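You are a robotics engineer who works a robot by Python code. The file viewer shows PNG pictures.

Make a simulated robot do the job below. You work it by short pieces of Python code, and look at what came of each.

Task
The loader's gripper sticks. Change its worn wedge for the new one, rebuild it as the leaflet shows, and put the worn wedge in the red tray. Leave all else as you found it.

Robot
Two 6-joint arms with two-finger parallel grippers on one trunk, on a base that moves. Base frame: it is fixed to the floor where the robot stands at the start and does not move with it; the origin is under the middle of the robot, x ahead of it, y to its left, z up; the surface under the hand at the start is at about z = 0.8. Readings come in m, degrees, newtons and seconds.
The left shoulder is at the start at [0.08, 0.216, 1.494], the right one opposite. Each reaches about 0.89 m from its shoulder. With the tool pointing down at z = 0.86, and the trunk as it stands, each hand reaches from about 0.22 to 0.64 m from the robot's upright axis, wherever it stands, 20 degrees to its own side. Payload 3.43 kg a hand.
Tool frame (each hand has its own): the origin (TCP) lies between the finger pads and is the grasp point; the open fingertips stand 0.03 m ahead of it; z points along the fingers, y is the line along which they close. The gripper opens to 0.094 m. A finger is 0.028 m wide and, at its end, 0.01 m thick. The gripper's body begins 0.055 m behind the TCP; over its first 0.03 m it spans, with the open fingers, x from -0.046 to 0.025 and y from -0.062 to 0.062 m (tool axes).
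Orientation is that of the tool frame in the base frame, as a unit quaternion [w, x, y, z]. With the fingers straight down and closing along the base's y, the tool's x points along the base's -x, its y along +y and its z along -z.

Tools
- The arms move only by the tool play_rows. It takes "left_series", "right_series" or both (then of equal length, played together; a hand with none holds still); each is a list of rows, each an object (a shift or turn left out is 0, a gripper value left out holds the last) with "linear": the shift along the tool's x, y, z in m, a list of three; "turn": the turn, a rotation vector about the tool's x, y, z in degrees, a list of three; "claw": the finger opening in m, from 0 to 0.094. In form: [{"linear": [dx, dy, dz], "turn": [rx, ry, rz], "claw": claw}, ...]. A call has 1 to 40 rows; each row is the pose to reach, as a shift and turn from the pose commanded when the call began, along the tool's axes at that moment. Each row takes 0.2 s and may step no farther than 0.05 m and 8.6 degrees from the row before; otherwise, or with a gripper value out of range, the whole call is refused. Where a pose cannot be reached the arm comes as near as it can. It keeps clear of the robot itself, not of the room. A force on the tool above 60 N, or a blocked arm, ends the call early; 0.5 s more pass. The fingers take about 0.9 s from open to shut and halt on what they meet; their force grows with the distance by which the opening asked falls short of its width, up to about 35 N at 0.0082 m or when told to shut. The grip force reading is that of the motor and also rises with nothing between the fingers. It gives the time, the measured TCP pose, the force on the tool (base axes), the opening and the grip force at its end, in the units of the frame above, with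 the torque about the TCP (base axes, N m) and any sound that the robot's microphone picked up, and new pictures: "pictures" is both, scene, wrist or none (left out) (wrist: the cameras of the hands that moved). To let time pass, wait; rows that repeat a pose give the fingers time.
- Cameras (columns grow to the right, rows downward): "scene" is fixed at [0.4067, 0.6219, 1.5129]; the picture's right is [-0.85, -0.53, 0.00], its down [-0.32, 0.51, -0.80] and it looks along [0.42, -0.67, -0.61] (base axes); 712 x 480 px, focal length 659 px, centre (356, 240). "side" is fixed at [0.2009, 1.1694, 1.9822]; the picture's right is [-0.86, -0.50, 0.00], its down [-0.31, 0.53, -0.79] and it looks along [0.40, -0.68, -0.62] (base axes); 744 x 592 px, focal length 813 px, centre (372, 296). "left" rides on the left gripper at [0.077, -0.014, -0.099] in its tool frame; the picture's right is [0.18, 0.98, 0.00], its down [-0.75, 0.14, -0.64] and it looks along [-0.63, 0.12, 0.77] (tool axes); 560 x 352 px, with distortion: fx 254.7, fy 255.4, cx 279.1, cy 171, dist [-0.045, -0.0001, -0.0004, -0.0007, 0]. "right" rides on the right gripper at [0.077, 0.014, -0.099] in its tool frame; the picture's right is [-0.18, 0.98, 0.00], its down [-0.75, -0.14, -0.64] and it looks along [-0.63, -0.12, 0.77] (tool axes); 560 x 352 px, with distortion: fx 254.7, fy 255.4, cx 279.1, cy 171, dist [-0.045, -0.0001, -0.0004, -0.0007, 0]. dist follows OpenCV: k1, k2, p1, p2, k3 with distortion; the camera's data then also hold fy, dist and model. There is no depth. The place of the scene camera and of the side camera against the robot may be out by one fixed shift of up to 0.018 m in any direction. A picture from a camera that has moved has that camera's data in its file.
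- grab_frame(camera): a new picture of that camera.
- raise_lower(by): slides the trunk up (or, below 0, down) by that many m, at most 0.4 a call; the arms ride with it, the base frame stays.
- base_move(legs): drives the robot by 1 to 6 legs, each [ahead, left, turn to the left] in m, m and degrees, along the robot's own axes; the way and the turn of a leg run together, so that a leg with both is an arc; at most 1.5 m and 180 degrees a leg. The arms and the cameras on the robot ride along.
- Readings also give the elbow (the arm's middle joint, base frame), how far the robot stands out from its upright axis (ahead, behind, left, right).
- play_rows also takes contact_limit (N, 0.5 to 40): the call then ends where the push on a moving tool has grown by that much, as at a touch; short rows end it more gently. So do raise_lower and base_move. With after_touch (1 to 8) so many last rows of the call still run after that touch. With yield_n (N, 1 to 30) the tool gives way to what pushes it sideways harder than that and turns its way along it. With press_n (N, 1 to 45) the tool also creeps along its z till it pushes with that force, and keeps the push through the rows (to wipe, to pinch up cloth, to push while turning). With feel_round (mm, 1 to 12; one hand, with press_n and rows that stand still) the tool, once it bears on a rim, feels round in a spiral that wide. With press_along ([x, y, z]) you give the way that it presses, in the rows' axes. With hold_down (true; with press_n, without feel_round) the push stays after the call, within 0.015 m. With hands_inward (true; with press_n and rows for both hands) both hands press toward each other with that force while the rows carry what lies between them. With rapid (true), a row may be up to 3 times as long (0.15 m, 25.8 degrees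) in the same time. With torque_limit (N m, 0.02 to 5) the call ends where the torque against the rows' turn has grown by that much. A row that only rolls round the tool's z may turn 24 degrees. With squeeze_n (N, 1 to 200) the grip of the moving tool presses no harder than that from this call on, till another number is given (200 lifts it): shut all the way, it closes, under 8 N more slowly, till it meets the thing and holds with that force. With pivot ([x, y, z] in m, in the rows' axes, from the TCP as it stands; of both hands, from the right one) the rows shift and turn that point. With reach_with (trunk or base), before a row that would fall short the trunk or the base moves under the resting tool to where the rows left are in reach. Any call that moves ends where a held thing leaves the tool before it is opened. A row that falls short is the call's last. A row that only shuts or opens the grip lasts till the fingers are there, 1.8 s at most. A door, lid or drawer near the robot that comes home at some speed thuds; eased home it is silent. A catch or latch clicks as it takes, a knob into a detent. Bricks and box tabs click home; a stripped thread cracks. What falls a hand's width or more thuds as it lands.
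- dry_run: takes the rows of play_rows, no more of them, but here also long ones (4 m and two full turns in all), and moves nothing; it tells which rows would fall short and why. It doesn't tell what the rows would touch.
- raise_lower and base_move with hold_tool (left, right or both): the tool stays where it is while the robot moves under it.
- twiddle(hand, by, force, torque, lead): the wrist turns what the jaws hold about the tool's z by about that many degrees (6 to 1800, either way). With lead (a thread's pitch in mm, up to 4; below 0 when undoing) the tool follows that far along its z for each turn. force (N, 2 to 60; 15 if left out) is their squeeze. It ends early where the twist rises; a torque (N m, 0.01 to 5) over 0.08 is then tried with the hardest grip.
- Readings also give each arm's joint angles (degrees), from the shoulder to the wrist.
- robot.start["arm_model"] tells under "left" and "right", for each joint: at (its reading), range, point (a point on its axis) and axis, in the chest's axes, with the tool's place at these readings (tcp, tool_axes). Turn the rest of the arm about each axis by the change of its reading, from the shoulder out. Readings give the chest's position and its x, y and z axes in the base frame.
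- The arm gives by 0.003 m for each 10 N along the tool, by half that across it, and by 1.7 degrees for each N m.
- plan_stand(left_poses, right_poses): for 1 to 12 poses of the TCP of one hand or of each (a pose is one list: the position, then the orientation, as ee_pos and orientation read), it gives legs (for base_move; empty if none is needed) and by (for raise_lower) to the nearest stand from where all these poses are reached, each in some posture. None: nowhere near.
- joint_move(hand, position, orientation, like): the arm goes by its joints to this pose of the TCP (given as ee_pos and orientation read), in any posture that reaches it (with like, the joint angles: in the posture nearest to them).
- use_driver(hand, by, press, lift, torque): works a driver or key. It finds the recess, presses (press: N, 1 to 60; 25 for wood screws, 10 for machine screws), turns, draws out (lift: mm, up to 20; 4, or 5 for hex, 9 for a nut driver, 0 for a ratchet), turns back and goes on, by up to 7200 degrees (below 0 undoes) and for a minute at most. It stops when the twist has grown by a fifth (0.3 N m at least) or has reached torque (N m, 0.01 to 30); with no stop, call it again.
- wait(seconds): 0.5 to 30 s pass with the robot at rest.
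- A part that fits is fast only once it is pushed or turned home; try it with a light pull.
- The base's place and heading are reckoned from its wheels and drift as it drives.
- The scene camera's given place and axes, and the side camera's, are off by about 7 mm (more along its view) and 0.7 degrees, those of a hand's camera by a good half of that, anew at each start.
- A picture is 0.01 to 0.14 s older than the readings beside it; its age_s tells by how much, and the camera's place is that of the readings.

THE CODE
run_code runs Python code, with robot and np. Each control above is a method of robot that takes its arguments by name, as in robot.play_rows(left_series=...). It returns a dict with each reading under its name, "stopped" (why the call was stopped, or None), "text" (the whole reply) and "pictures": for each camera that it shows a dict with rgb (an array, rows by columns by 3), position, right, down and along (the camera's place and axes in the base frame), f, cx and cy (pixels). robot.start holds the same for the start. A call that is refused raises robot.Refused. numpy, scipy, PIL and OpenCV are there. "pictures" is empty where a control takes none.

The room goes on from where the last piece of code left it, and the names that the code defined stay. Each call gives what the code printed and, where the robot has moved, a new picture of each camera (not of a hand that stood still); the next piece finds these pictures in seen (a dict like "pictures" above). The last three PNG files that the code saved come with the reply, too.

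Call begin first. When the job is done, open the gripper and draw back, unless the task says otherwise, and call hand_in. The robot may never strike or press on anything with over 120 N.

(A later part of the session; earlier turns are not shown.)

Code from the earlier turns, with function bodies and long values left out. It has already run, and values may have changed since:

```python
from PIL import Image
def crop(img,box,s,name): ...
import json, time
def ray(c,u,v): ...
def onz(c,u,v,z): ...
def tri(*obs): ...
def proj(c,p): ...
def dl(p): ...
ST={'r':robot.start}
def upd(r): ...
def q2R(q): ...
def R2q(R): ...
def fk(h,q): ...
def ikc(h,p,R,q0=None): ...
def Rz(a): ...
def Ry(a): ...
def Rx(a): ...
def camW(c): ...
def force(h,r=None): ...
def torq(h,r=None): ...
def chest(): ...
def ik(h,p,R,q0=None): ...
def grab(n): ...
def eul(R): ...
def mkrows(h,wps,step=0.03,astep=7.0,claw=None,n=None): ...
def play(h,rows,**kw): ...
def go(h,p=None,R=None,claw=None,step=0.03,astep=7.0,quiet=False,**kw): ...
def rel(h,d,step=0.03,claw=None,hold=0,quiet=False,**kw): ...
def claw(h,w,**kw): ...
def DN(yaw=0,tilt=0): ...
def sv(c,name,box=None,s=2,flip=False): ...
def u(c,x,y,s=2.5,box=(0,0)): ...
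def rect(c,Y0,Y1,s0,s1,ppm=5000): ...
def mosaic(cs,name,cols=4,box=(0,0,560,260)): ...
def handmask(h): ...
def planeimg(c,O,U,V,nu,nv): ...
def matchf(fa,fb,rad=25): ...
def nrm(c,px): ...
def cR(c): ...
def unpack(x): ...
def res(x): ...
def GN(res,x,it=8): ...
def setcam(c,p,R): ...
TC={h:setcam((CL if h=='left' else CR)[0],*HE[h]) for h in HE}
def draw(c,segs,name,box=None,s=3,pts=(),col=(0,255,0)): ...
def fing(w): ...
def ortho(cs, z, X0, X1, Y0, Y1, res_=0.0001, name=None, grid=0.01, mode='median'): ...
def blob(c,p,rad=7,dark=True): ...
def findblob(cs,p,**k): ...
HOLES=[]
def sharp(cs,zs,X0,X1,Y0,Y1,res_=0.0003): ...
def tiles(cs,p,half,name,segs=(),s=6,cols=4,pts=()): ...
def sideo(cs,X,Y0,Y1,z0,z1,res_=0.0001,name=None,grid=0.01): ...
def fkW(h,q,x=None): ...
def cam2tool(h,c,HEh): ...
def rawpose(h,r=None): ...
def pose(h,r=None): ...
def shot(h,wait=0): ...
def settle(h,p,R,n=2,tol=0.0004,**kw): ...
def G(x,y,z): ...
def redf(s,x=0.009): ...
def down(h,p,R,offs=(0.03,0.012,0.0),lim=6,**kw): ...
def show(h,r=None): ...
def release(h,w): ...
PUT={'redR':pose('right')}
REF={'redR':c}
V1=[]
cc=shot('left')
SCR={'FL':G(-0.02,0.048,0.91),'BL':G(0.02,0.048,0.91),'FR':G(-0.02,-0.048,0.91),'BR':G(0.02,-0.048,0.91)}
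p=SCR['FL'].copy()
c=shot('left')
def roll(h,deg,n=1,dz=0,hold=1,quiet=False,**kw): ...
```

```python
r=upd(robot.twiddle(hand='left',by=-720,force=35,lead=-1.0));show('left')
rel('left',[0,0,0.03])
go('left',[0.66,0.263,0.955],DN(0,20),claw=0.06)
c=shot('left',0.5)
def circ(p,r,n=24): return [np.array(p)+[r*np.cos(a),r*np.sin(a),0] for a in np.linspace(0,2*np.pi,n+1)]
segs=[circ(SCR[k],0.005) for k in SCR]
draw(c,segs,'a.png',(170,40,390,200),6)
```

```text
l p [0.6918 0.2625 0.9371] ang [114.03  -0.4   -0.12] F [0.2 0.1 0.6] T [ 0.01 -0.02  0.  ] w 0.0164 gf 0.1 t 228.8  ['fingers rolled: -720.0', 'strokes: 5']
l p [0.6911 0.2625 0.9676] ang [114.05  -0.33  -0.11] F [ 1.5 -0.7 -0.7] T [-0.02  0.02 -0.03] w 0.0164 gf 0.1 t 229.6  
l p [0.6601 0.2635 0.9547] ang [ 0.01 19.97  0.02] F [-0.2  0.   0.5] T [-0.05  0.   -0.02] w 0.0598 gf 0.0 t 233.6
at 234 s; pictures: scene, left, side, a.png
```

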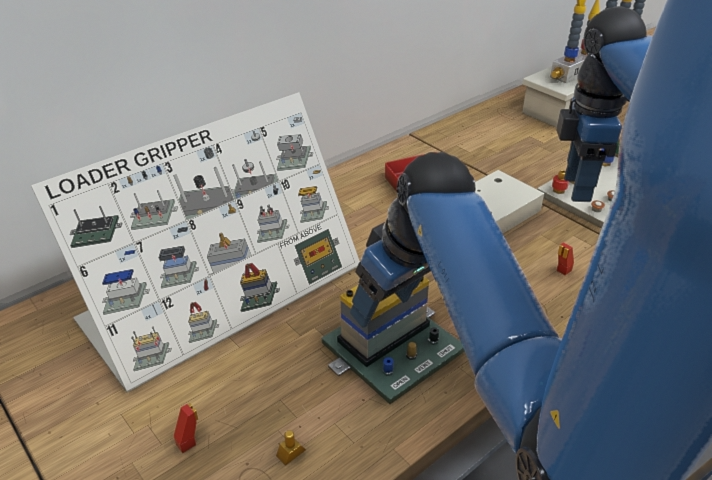

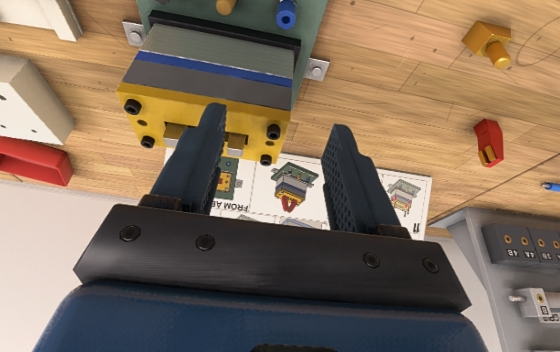

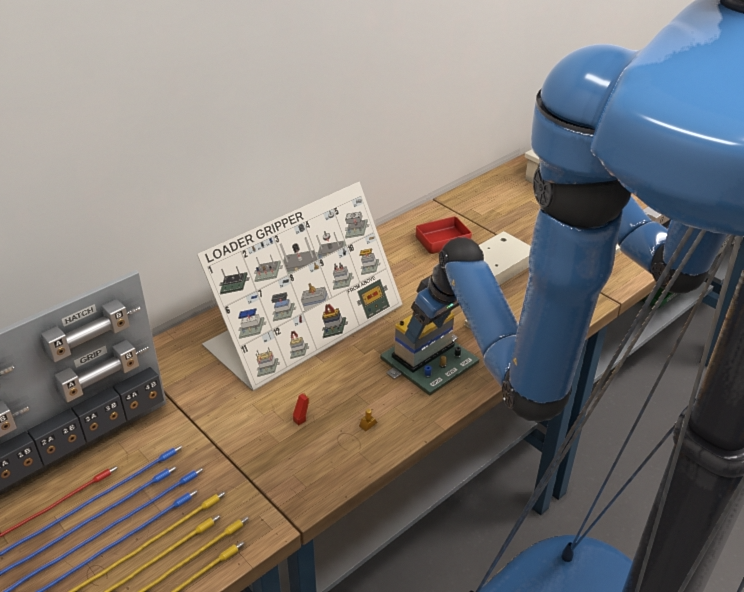

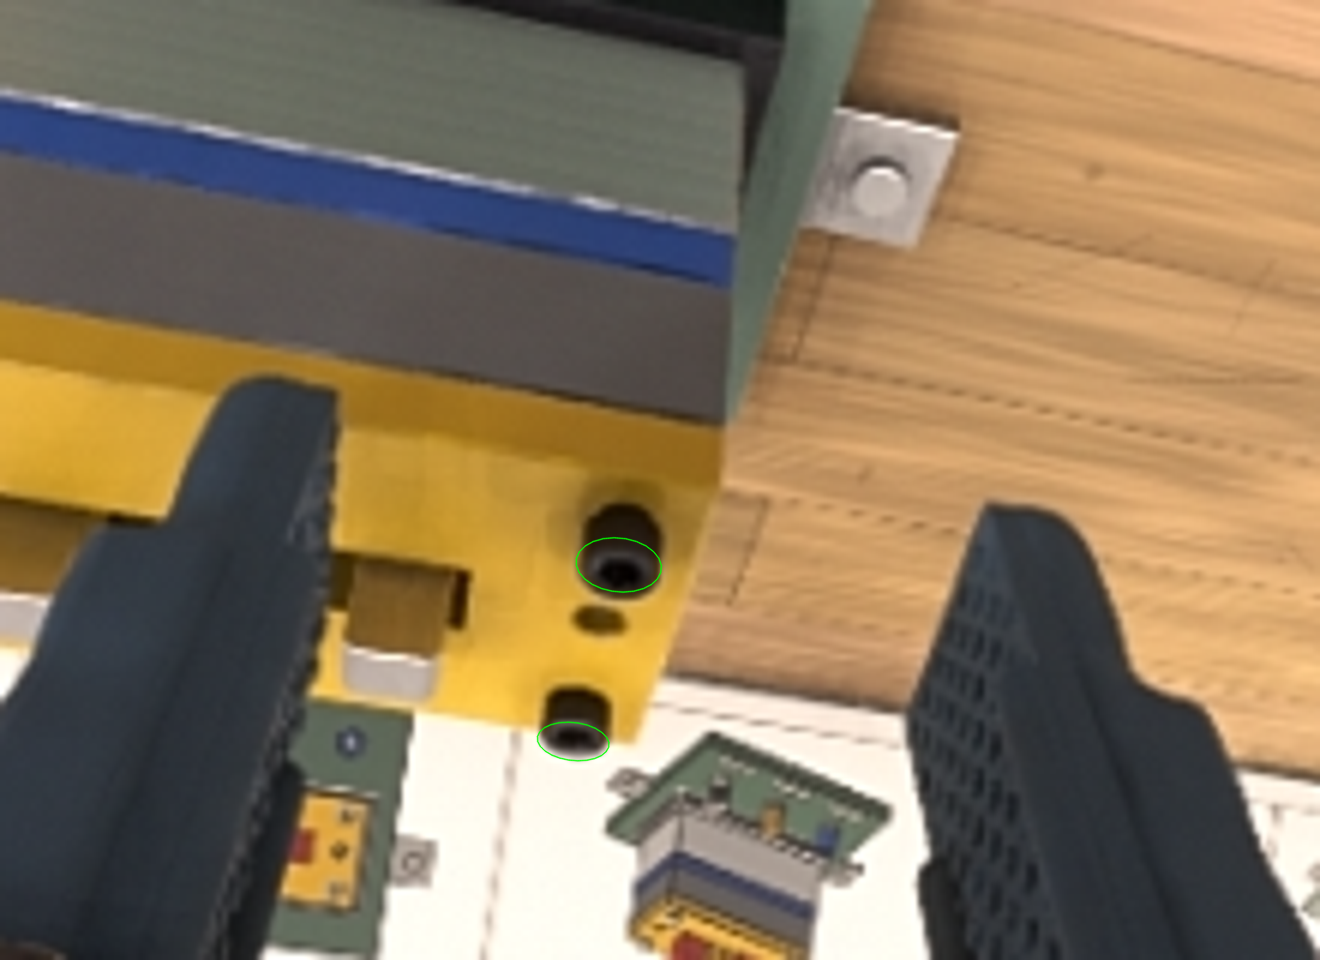

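```python
go('left',[0.69,0.33,0.94],DN(-70,40),claw=0.094)
c=shot('left',0.5)
u0,v0=proj(c,G(0,0.048,0.908)).astype(int)
draw(c,segs+[circ(SCR[k]-[0,0,0.006],0.005) for k in SCR],'a.png',(u0-70,v0-40,u0+70,v0+40),9)
draw(c,[],'b.png',(u0-70,v0-40,u0+70,v0+40),9);
```

```text
l p [0.6901 0.3308 0.9388] ang [-69.77  12.88 -37.26] F [0.5 0.3 0.1] T [ 0.01  0.04 -0.02] w 0.0939 gf 0.1 t 237.3
at 238 s; pictures: scene, left, side, a.png, b.png
```

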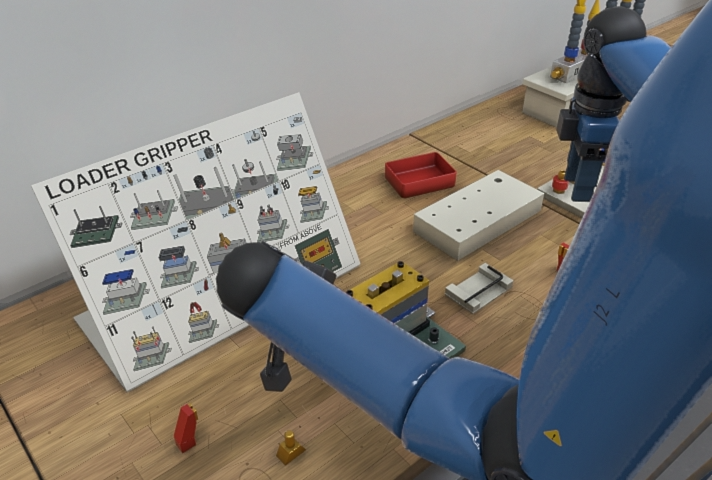

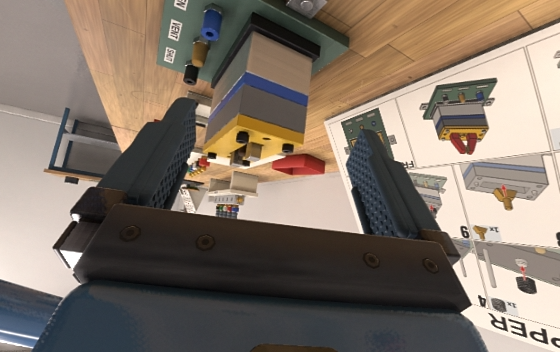

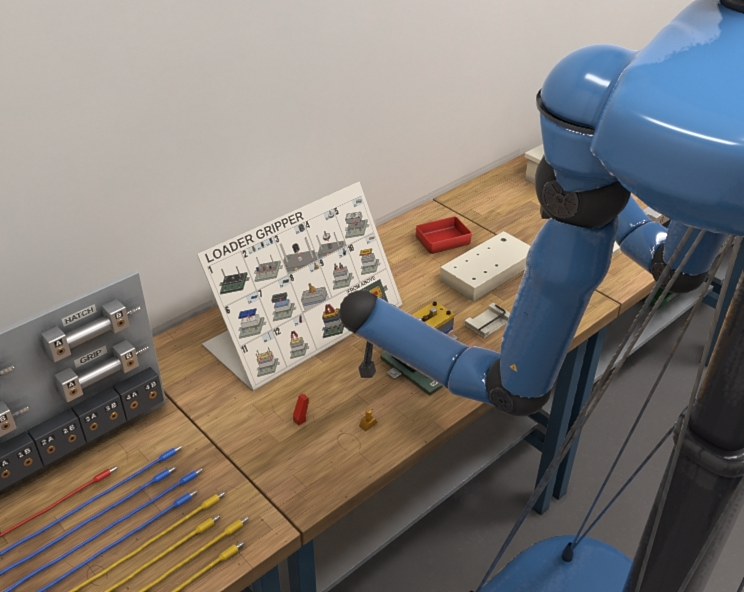

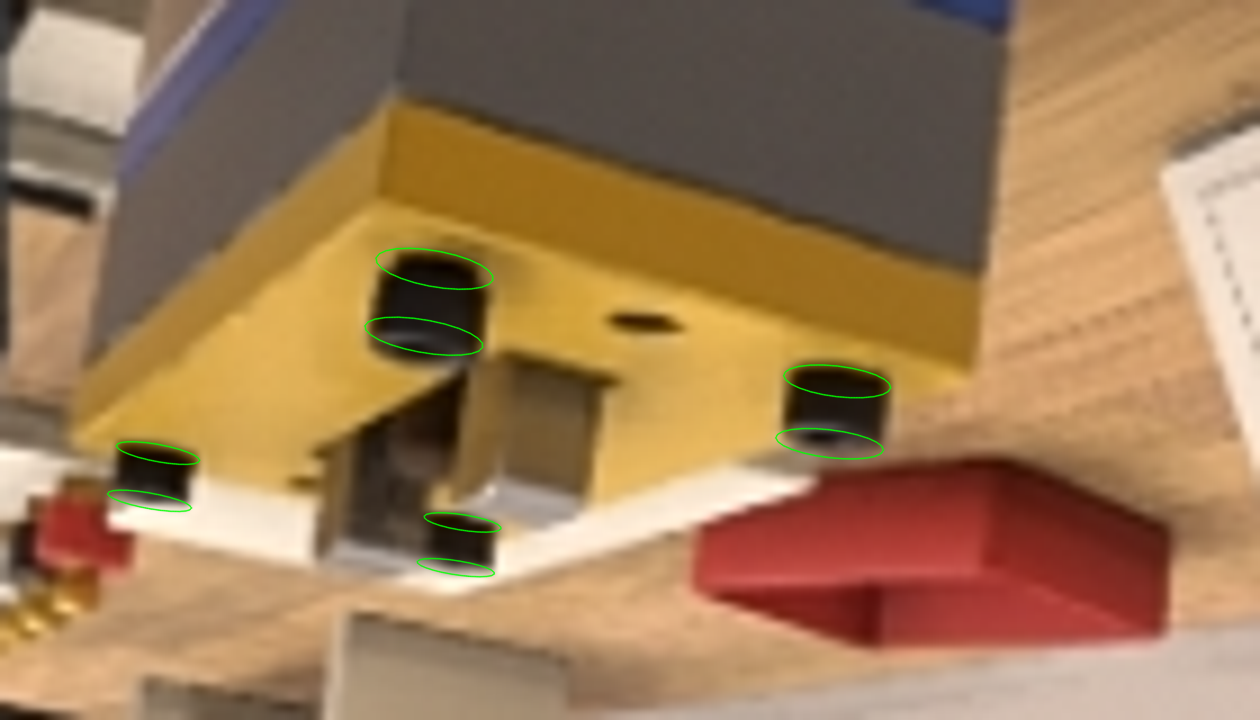

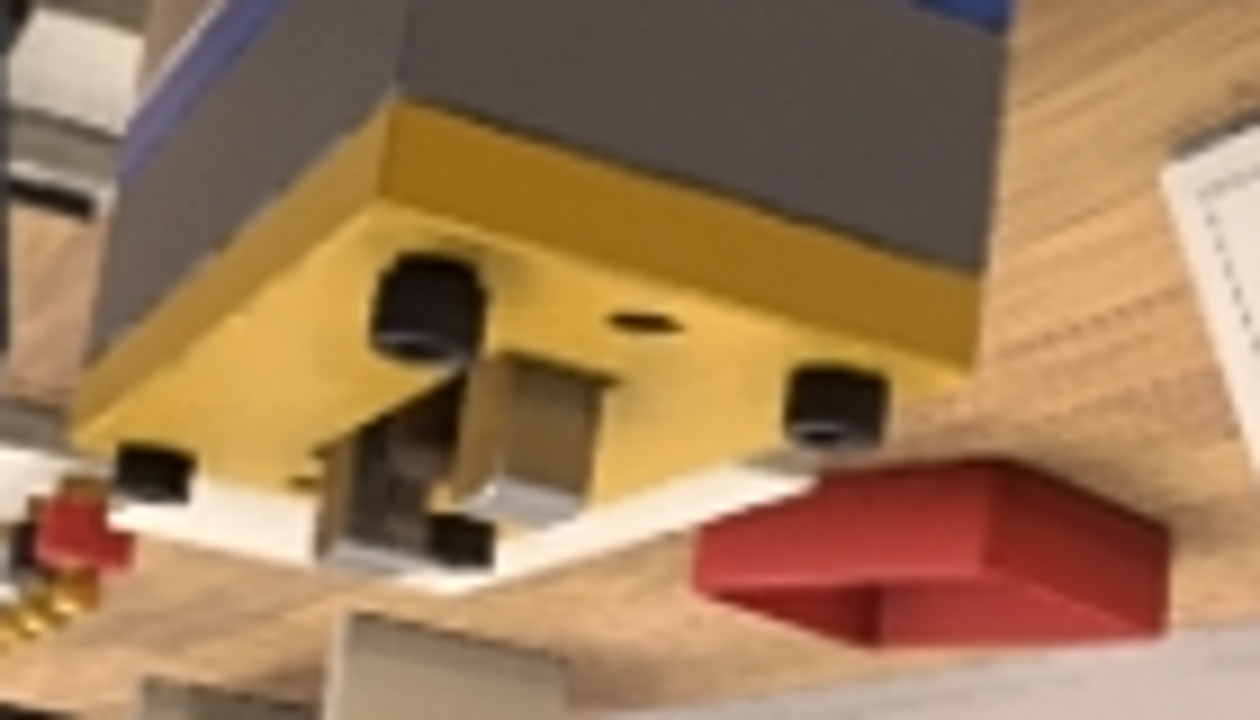

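```python
WATCH=(np.array([0.665,0.44,0.935]),DN(-75,42))
print(ik('left',*WATCH))
go('left',*WATCH)
p=SCR['FR'].copy();p[2]=0.9355
go('right',[0.66,0.1,1.0],DN(0),claw=0.02,quiet=True)
go('right',p+[0,0,0.04],DN(0),quiet=True)
down('right',p+[0.0005,0,0],DN(0),offs=(0.02,0.008,0))
claw('right',0)
for i in range(10):
    r=roll('right',-0.4,hold=2)
```

```text
(array([ 24.9141,   3.54  ,   0.    ,  84.6361,  41.4415, -95.2501, -98.6075]), 3.402898408959351e-14)
l p [0.6651 0.4405 0.9354] ang [-75.07   9.8  -40.21] F [ 0.8  0.1 -0.5] T [ 0.01 -0.01 -0.03] w 0.0939 gf 0.1 t 239.1  
r p [0.6916 0.167  0.936 ] ang [-0.14  0.17 -0.19] F [ 0.3 -0.7  0.4] T [ 0.02 -0.    0.01] w 0.0199 gf 0.1 t 245.2  
r p [0.6915 0.1673 0.9355] ang [-0.13  0.14 -0.09] F [-0.8  1.8 -0.5] T [ 0.01  0.03 -0.01] w 0.008 gf 35.0 t 246.2  
r p [0.692  0.1675 0.9357] ang [ 0.33  0.1  -0.1 ] F [-1.1 -0.5 -2.4] T [ 0.04 -0.03 -0.03] w 0.008 gf 35.6 t 247.5  
r p [0.6915 0.1676 0.9359] ang [0.85 0.1  0.01] F [ 0.2  1.5 -3.5] T [ 0.03 -0.01  0.03] w 0.008 gf 35.3 t 248.2  
r p [0.6915 0.1676 0.9359] ang [0.89 0.1  0.01] F [ 0.6  2.5 -2.6] T [ 0.06 -0.01 -0.01] w 0.008 gf 35.4 t 248.9  
r p [0.6912 0.1675 0.9355] ang [ 1.42  0.   -0.03] F [ 0.7  3.2 -3. ] T [ 0.06 -0.03 -0.03] w 0.008 gf 34.9 t 250.2  
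r p [0.6917 0.1675 0.9354] ang [1.91 0.07 0.11] F [ 0.2  2.7 -2.2] T [ 0.05 -0.04  0.  ] w 0.008 gf 34.5 t 250.9  
r p [0.6912 0.1677 0.9351] ang [ 2.42  0.32 -0.09] F [ 0.4  1.9 -2.7] T [ 0.05 -0.   -0.02] w 0.008 gf 34.7 t 251.6  
r p [0.6922 0.1679 0.9354] ang [ 2.84 -0.09 -0.39] F [-2.2  0.6 -3.2] T [0.   0.02 0.  ] w 0.008 gf 35.0 t 252.3  
r p [0.692  0.1678 0.9357] ang [ 2.9   0.01 -0.36] F [ 0.5  3.2 -3.6] T [0.03 0.02 0.01] w 0.008 gf 35.0 t 253.0  
r p [0.6922 0.1678 0.9355] ang [ 3.39 -0.1  -0.35] F [-0.9  0.5 -2.7] T [-0.02  0.02  0.  ] w 0.008 gf 34.5 t 253.7  
r p [0.6916 0.1672 0.9352] ang [3.89 0.2  0.04] F [-0.6  2.5 -2.8] T [ 0.02 -0.05 -0.02] w 0.008 gf 34.8 t 254.4
at 254 s; pictures: scene, right, left, side
```

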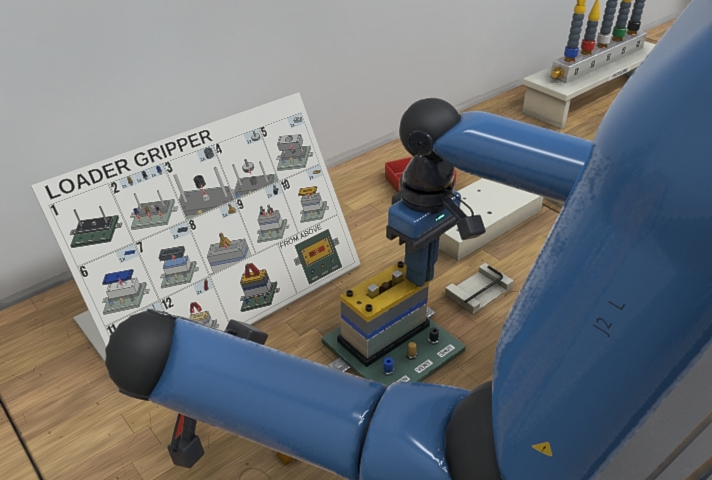

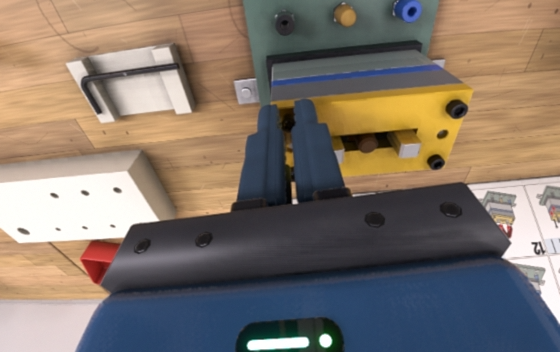

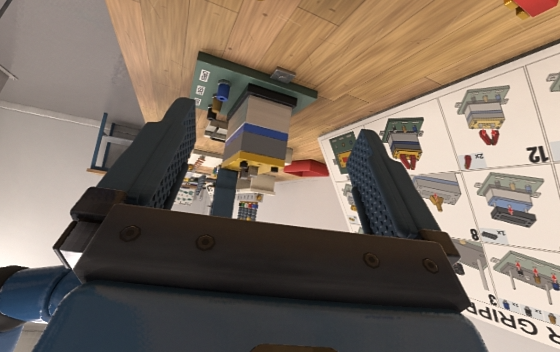

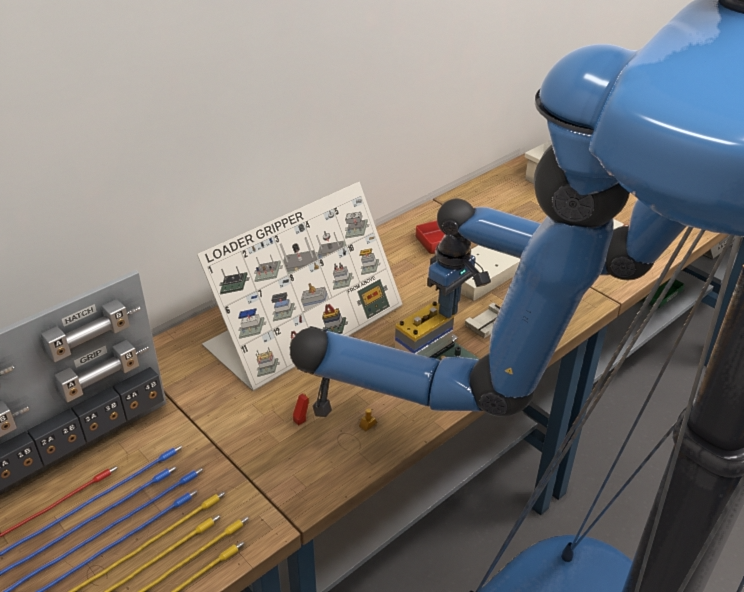

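```python
for i in range(12):
    r=roll('right',2,hold=2)
    if abs(torq('right')[2])>0.25: break
```

```text
r p [0.6919 0.1677 0.9358] ang [ 1.95  0.3  -0.25] F [ 0.2  3.1 -2.9] T [ 0.06 -0.    0.01] w 0.008 gf 35.0 t 255.2  
r p [0.692  0.1674 0.9358] ang [-0.09  0.22 -0.12] F [ 0.5  2.9 -2.4] T [ 0.03 -0.    0.01] w 0.008 gf 35.1 t 255.9  
r p [0.6912 0.1672 0.9358] ang [-1.73 -0.05 -0.05] F [-1.4  0.9 -1.6] T [0.04 0.   0.02] w 0.0078 gf 34.9 t 256.6  
r p [0.691  0.1668 0.9357] ang [-3.72 -0.12  0.  ] F [-0.8  2.3 -0.5] T [0.07 0.01 0.06] w 0.0077 gf 34.6 t 257.3  
r p [0.6915 0.1671 0.9363] ang [-5.7   0.35 -0.15] F [ 0.4  2.7 -0.2] T [ 0.08 -0.05  0.02] w 0.0077 gf 35.0 t 258.0  
r p [0.6916 0.1668 0.9363] ang [-7.73  0.32 -0.14] F [1.2 3.1 0.3] T [ 0.06 -0.03  0.05] w 0.0077 gf 34.8 t 258.7  
r p [0.6917 0.1675 0.9364] ang [-10.05  -0.03  -0.29] F [-0.9  0.4 -0.8] T [-0.    0.01  0.01] w 0.0077 gf 34.9 t 259.4  
r p [0.6915 0.1668 0.9363] ang [-12.01   0.    -0.21] F [-0.5  2.2  0.6] T [-0.03  0.01  0.07] w 0.0077 gf 35.7 t 260.1  
r p [0.6918 0.1672 0.9364] ang [-14.02  -0.07  -0.19] F [-1.1 -0.1 -1.4] T [ 0.03 -0.03 -0.01] w 0.0077 gf 35.3 t 260.8  
r p [0.6916 0.167  0.936 ] ang [-16.03  -0.17  -0.22] F [-2.3  0.4 -0.7] T [ 0.03 -0.    0.08] w 0.0077 gf 35.1 t 261.5  
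r p [0.6916 0.1671 0.936 ] ang [-18.01  -0.07  -0.38] F [-0.7  0.5  0.1] T [0.05 0.02 0.07] w 0.0077 gf 35.1 t 262.2  
r p [0.6919 0.1675 0.9366] ang [-19.98  -0.1   -0.32] F [-1.8 -0.6  0.3] T [ 0.02 -0.02  0.07] w 0.0077 gf 34.6 t 262.9
at 263 s; pictures: scene, right, side
```

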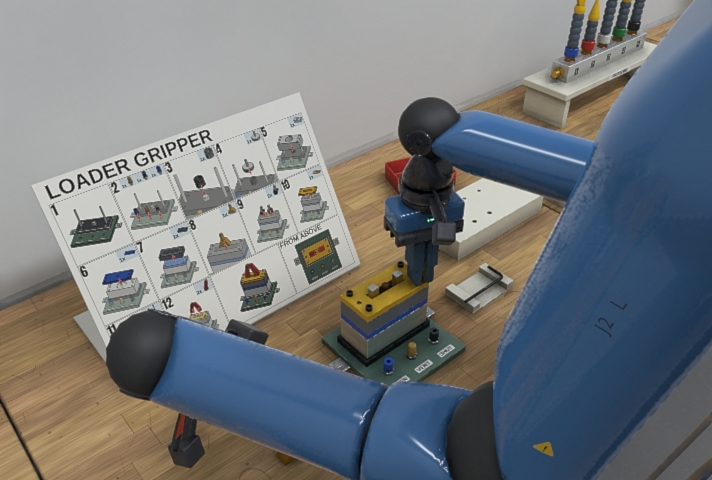

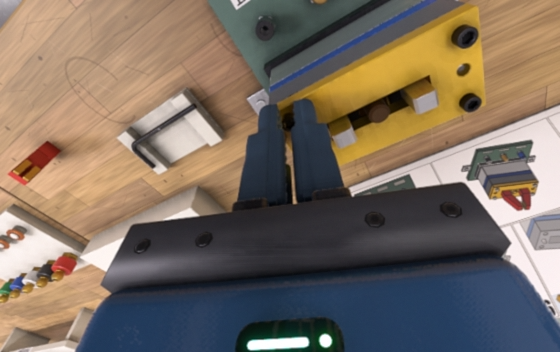

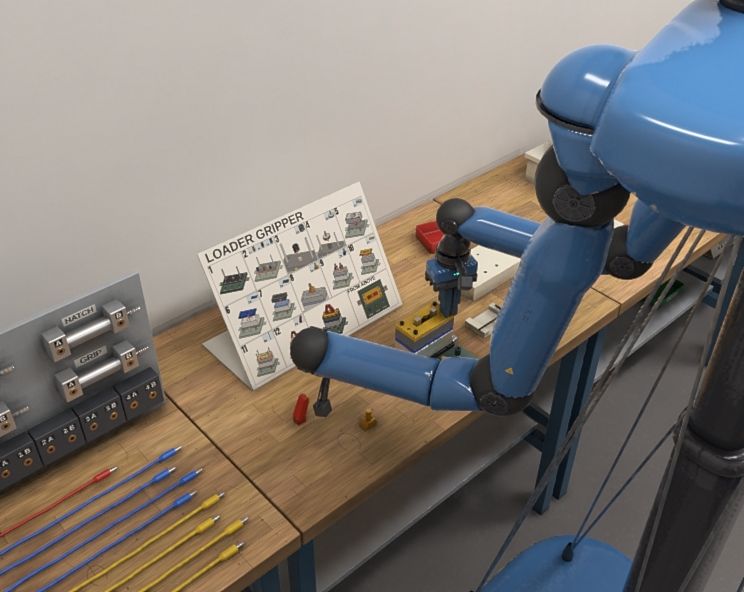

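```python
r=upd(robot.twiddle(hand='right',by=-1800,force=25,lead=-1.0));show('right')
c=shot('left');u0,v0=proj(c,G(0,0,0.915)).astype(int);sv(c,'a.png',(u0-60,v0-40,u0+60,v0+40),9,True)
```

```text
r p [0.6917 0.1672 0.9405] ang [170.31  -0.06  -0.1 ] F [ 0.2  0.7 -0.4] T [-0.02  0.02  0.01] w 0.0148 gf 0.1 t 334.8  ['fingers rolled: -1090.0', 'strokes: 7']
at 335 s; pictures: scene, right, side, a.png
```

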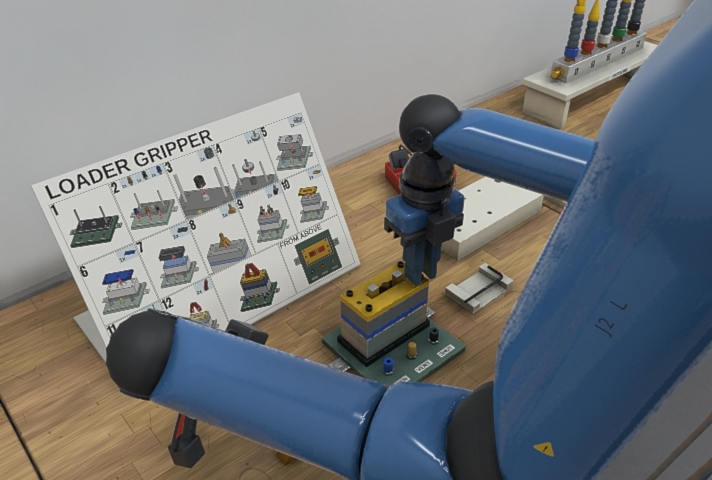

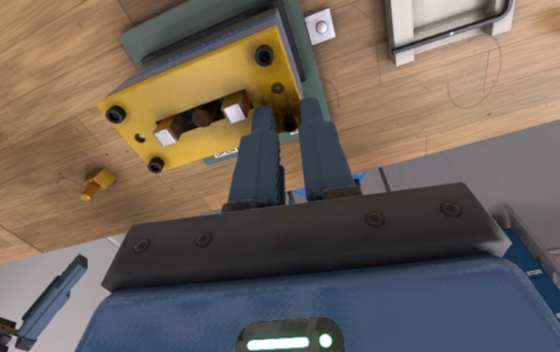

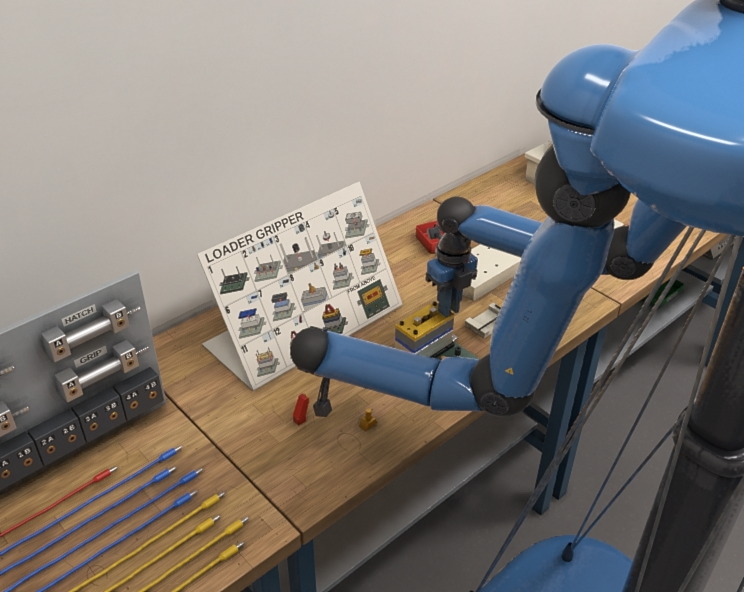

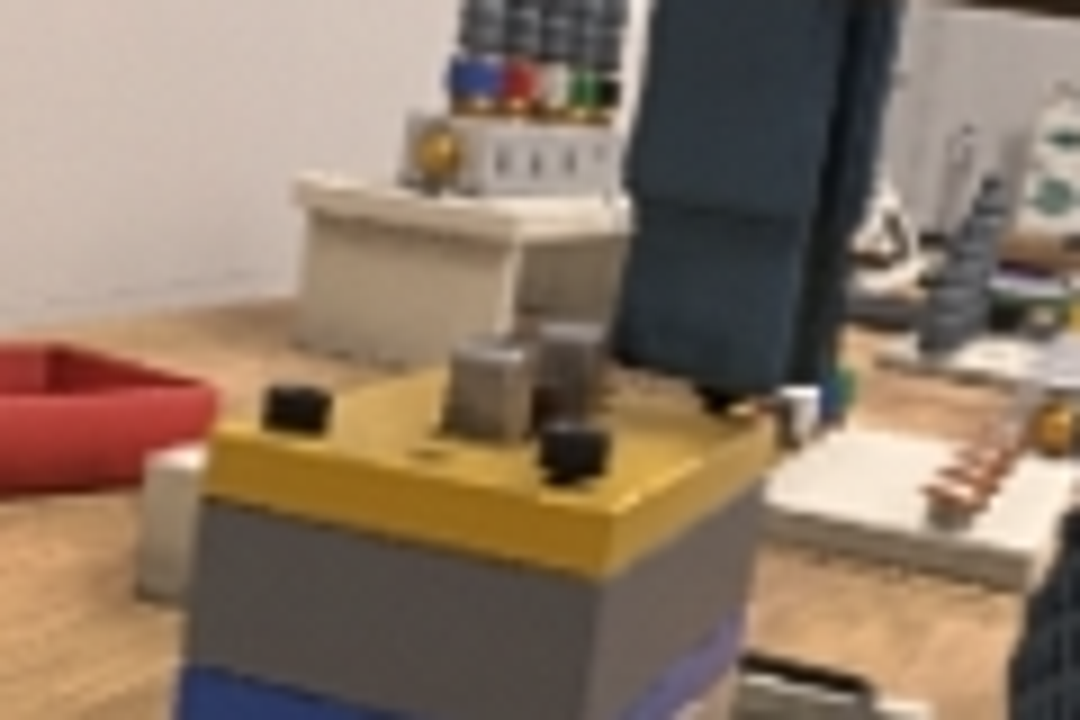

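```python
print(ST['r']['text'][-600:])
rel('right',[0,0,-0.003],step=0.001)
t0=time.time()
r=upd(robot.twiddle(hand='right',by=-1800,force=25,lead=-1.0));show('right');print(time.time()-t0)
c=shot('left');u0,v0=proj(c,G(0,0,0.915)).astype(int);sv(c,'a.png',(u0-60,v0-40,u0+60,v0+40),9,True)
```

```text
ntation: [0.0, 0.971, -0.239, -0.001]
right_wrist_force: [0.4, 0.6, -0.4]
right_mean force: [-0.25, -0.13, 0.07]
right_ft_torque: [-0.01, 0.02, 0.01]
right_gripper_width: 0.0148
right_gripper_force: 0.1
right_joint angles: [-24.6, 13.8, 0.0, 81.9, -0.1, -95.8, -145.7]
right_elbow: [0.394, -0.0894, 1.1532]
trunk travel left (down, up): [-0.825, 0.015]
robot x, y, heading: [0.2613, 0.1254, -18.2]
stands out: [0.583, 0.411, 0.437, 0.343]
chest position: [0.2618, 0.1245, 1.4947]
chest axes: [[0.951, -0.3091, -0.0002], [0.3091, 0.951, -0.0001], [0.0002, 0.0, 1.0]]
fingers rolled: -1090.0
strokes: 7
r p [0.6918 0.167  0.9375] ang [170.31  -0.06  -0.1 ] F [ 0.4 -0.3  0.7] T [0.02 0.01 0.  ] w 0.0148 gf 0.1 t 335.6  
r p [0.6909 0.1674 0.9429] ang [171.02  -0.48  -0.21] F [ 0.1 -0.5 -0.5] T [ 0.02 -0.    0.02] w 0.0082 gf 24.3 t 375.4 it has come off its thread and is still held ['fingers rolled: -540.0', 'strokes: 4', 'stopped: it has come off its thread and is still held']
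29.73305368423462
at 375 s; pictures: scene, right, side, a.png
```

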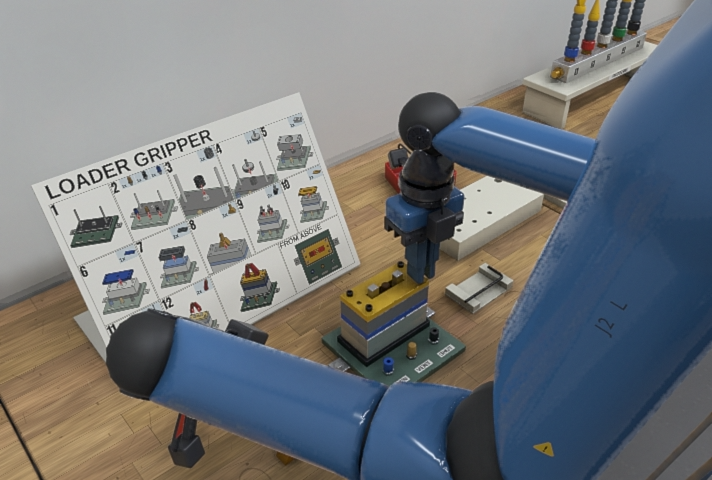

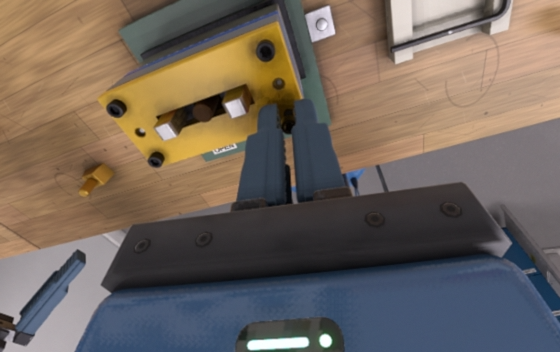

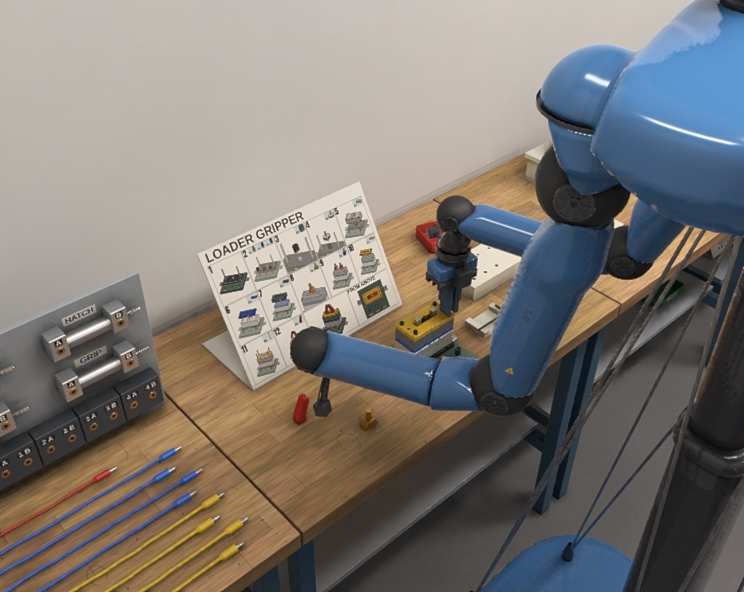

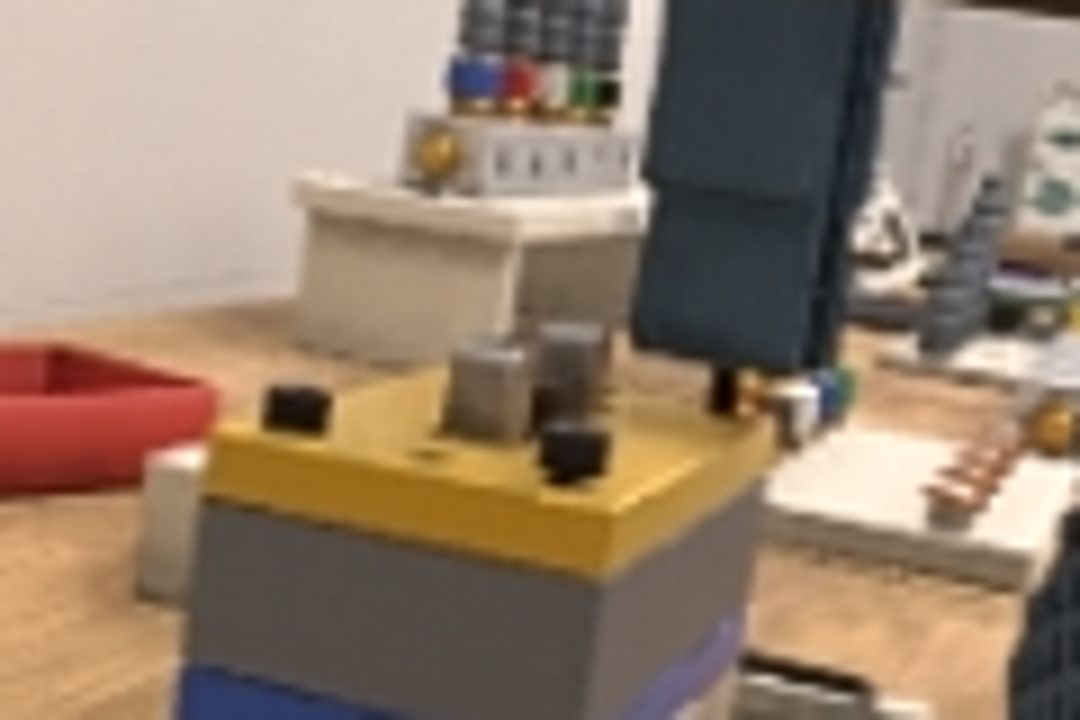

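```python
S=SCR['FR']
go('right',[S[0],S[1],0.955],DN(171),contact_limit=6)
roll('right',171,n=9,hold=0)
for z in (0.975,1.0,1.02,1.04):
    r=go('right',[S[0],S[1],z],DN(0),contact_limit=6)
    if r['stopped']: break
c=shot('left');u0,v0=proj(c,G(0,0,0.95)).astype(int);sv(c,'a.png',(u0-80,v0-70,u0+80,v0+70),7,True)
c=shot('right');sv(c,'b.png',(220,20,380,160),7)
```

```text
r p [0.6902 0.1677 0.956 ] ang [171.05  -0.17   0.21] F [-0.3  0.3 -0.8] T [0.01 0.03 0.02] w 0.0082 gf 23.6 t 376.3  
r p [0.6907 0.1664 0.9544] ang [ 0.21  0.06 -0.18] F [ 0.  -0.4 -0.8] T [0.   0.   0.01] w 0.0082 gf 24.6 t 378.5  
r p [0.6917 0.1673 0.9759] ang [-0.16 -0.05  0.13] F [-1.   0.4  0.3] T [-0.02  0.02 -0.01] w 0.0082 gf 24.8 t 379.7  
r p [0.6914 0.1675 1.0003] ang [-0.15 -0.09  0.12] F [0.1 0.1 0. ] T [ 0.03 -0.   -0.03] w 0.0082 gf 24.4 t 381.1  
r p [0.6912 0.1667 1.0192] ang [-0.15  0.01  0.15] F [-0.2  0.8 -0.3] T [-0.02  0.04  0.  ] w 0.0082 gf 24.9 t 382.3  
r p [0.6913 0.1676 1.0404] ang [ 0.27  0.23 -0.05] F [-0.1  0.2 -0.2] T [ 0.01 -0.04 -0.02] w 0.0082 gf 24.2 t 383.5
at 384 s; pictures: scene, right, side, a.png, b.png
```

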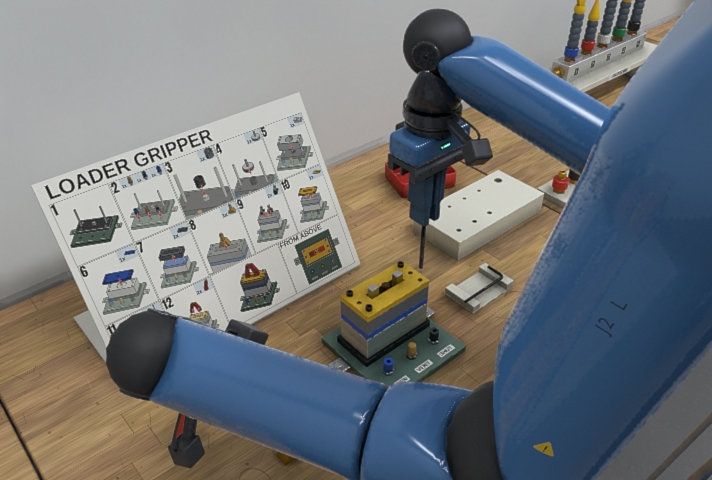

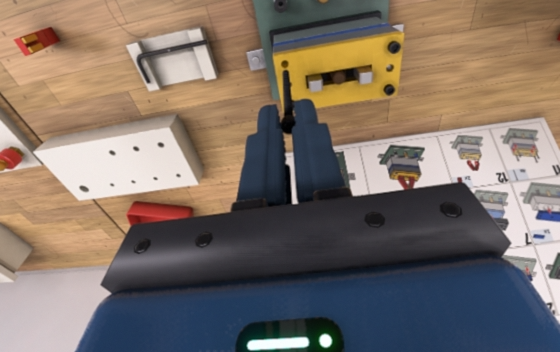

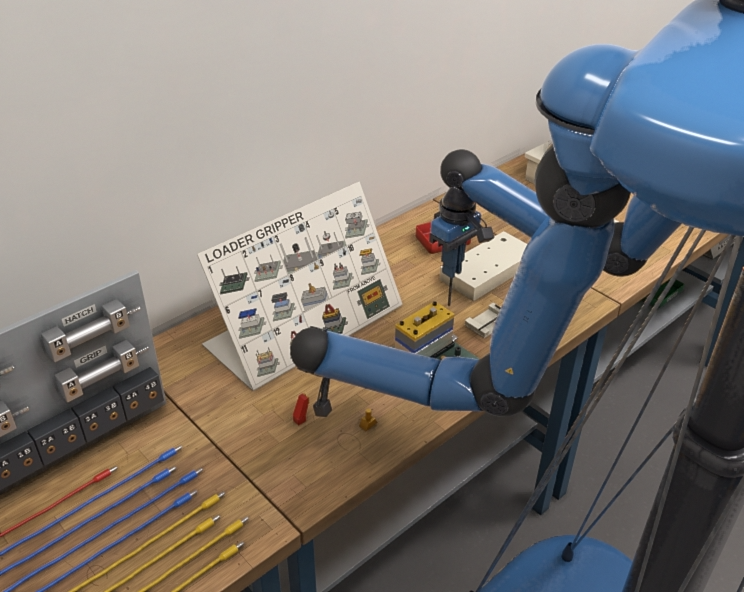

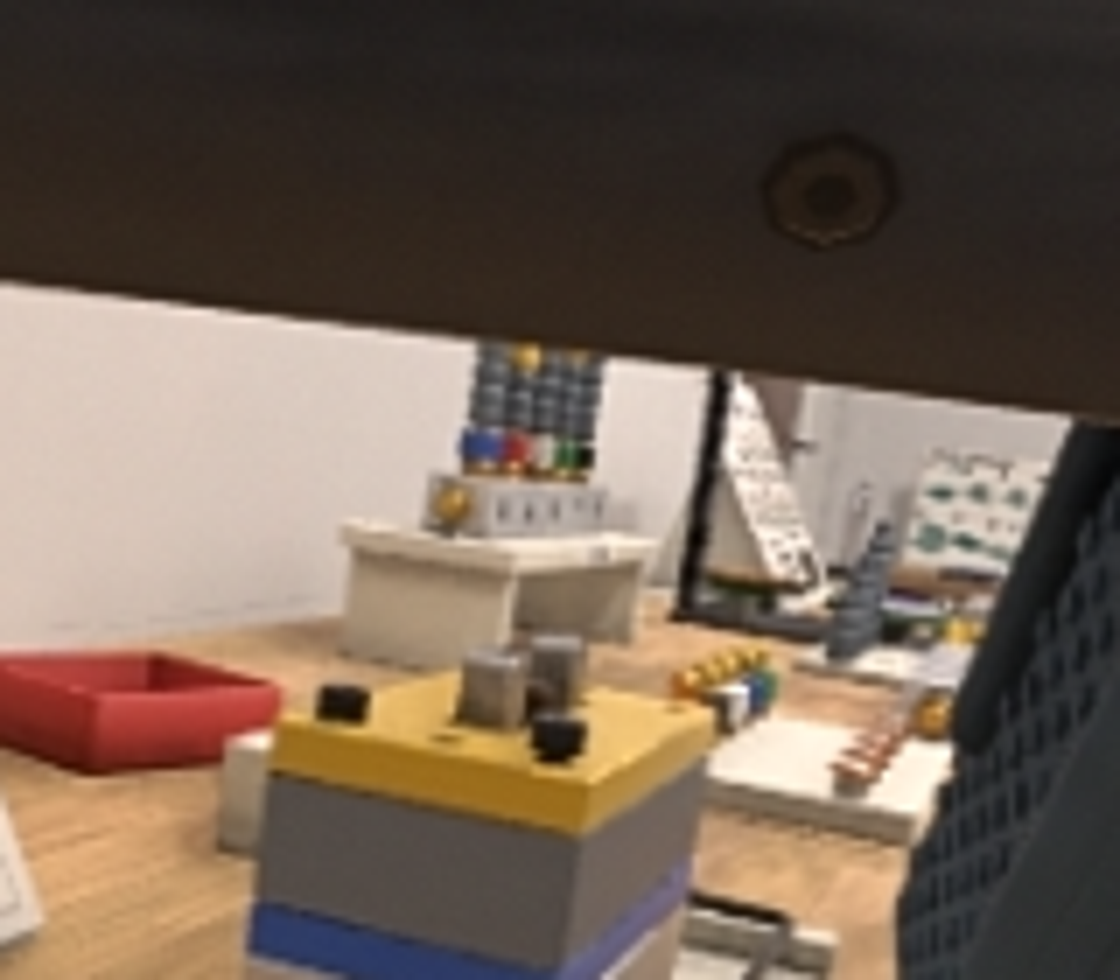

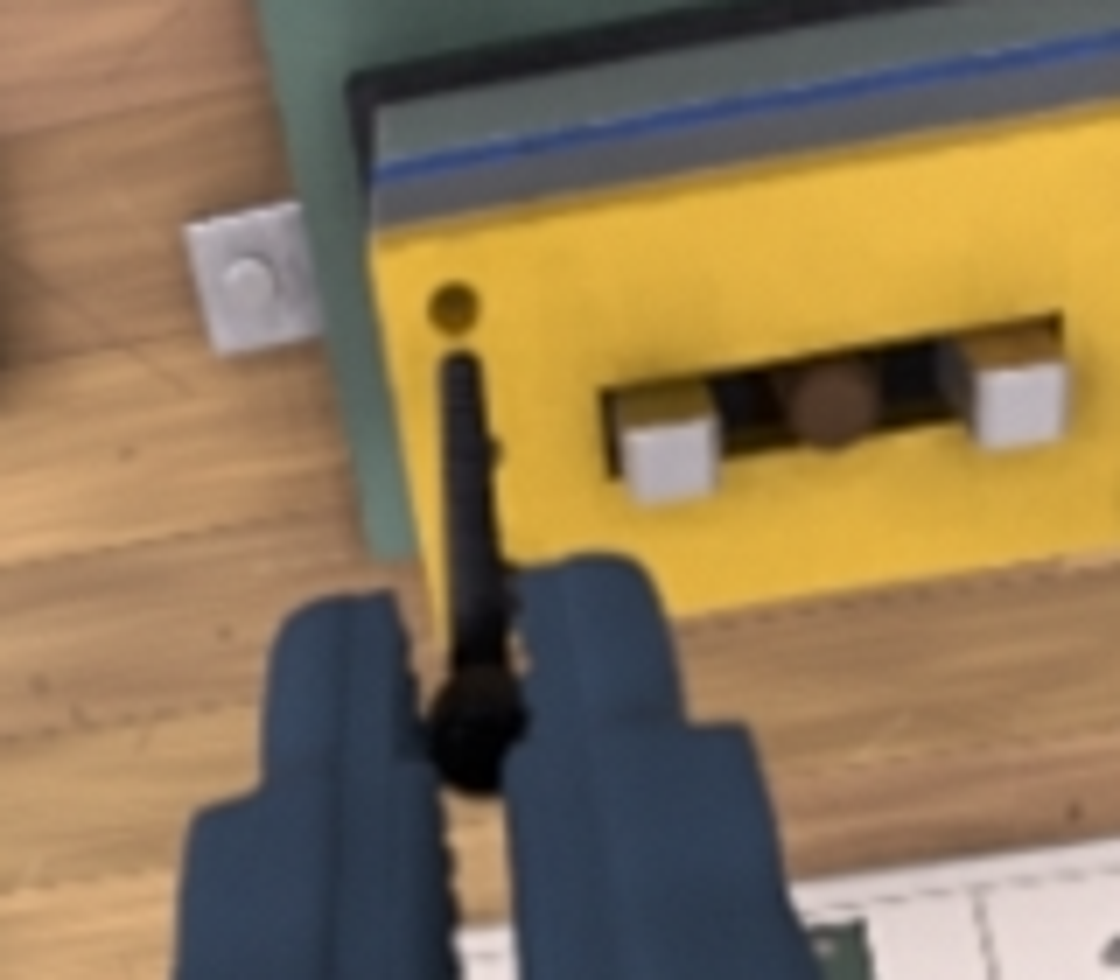

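```python
cr=c;cl=shot('left');u0,v0=proj(cl,G(0,0,0.95)).astype(int)
tip,e=tri(u(cl,437,361,7,(u0-80,v0-70)),u(cr,461,368,7,(220,20)));print(tip,e,cr['tR'].T@(tip-cr['tp']))
for hh in HOLES[3:]:
    print([ (z,ik('right',[hh[0],hh[1],z],DN(0))[0][3].round(0),round(ik('right',[hh[0],hh[1],z],DN(0))[1],4)) for z in (0.97,0.95,0.93,0.91)])
for k,S in SCR.items(): print(k,[(z,round(ik('right',[S[0],S[1],z],DN(0))[1],4)) for z in (1.05,1.06,1.07,1.08,1.09)])
```

```text
[0.6914 0.1672 0.9241] [0.0006, 0.0006] [ 0.0004 -0.0002  0.1162]
[(0.97, np.float64(51.0), 0.0), (0.95, np.float64(46.0), 0.0), (0.93, np.float64(39.0), 0.0), (0.91, np.float64(29.0), 0.0)]
[(0.97, np.float64(50.0), 0.0), (0.95, np.float64(45.0), 0.0), (0.93, np.float64(38.0), 0.0), (0.91, np.float64(27.0), 0.0)]
[(0.97, np.float64(48.0), 0.0), (0.95, np.float64(42.0), 0.0), (0.93, np.float64(34.0), 0.0), (0.91, np.float64(20.0), 0.0)]
[(0.97, np.float64(44.0), 0.0), (0.95, np.float64(38.0), 0.0), (0.93, np.float64(28.0), 0.0), (0.91, np.float64(12.0), 0.0036)]
FL [(1.05, 0.0), (1.06, 0.0), (1.07, 0.0), (1.08, 0.0018), (1.09, 0.0077)]
BL [(1.05, 0.0), (1.06, 0.0), (1.07, 0.0), (1.08, 0.0), (1.09, 0.0)]
FR [(1.05, 0.0), (1.06, 0.0041), (1.07, 0.0099), (1.08, 0.0156), (1.09, 0.0213)]
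BR [(1.05, 0.0), (1.06, 0.0), (1.07, 0.0), (1.08, 0.0056), (1.09, 0.0114)]
at 384 s; pictures: none, as the robot has not moved
```

```python
BH=[np.array([0.8499-0.00025*i,-0.0306-0.04*i,0.8402]) for i in range(4)]
TIP=np.array([0.0002,-0.0001,0.1162])
def tipW(h='right'):
    p,R=pose(h);return p+R@TIP
def lookhole(H,name='a.png',r=0.0033):
    c=shot('right');t=c['tp']+c['tR']@TIP;u0,v0=proj(c,H).astype(int)
    a=draw(c,[circ(H,r),circ(t,0.003),[t,t-c['tR'][:,2]*0.085]],None,(u0-30,v0-25,u0+30,v0+65),10)
    b=draw(c,[],None,(u0-30,v0-25,u0+30,v0+65),10)
    Image.fromarray(np.hstack([a,b])).save(name);print('tip-hole mm',(t-H)*1e3);return c
H=BH[3];R=DN(0)
go('right',[0.74,0.05,1.03],R,quiet=True)
go('right',H-R@TIP+[0,0,0.04],R,quiet=True)
down('right',H-R@TIP+[0,0,0.003],R,offs=(0.018,0.007,0),lim=3)
c=lookhole(H)
```

```text
r p [ 0.8489 -0.1496  0.9593] ang [-0.28  0.15 -0.18] F [-1.3  0.7  0.1] T [-0.01 -0.03 -0.01] w 0.0082 gf 24.1 t 390.0  
tip-hole mm [0.0133 0.5108 3.0542]
at 390 s; pictures: scene, right, side, a.png
```

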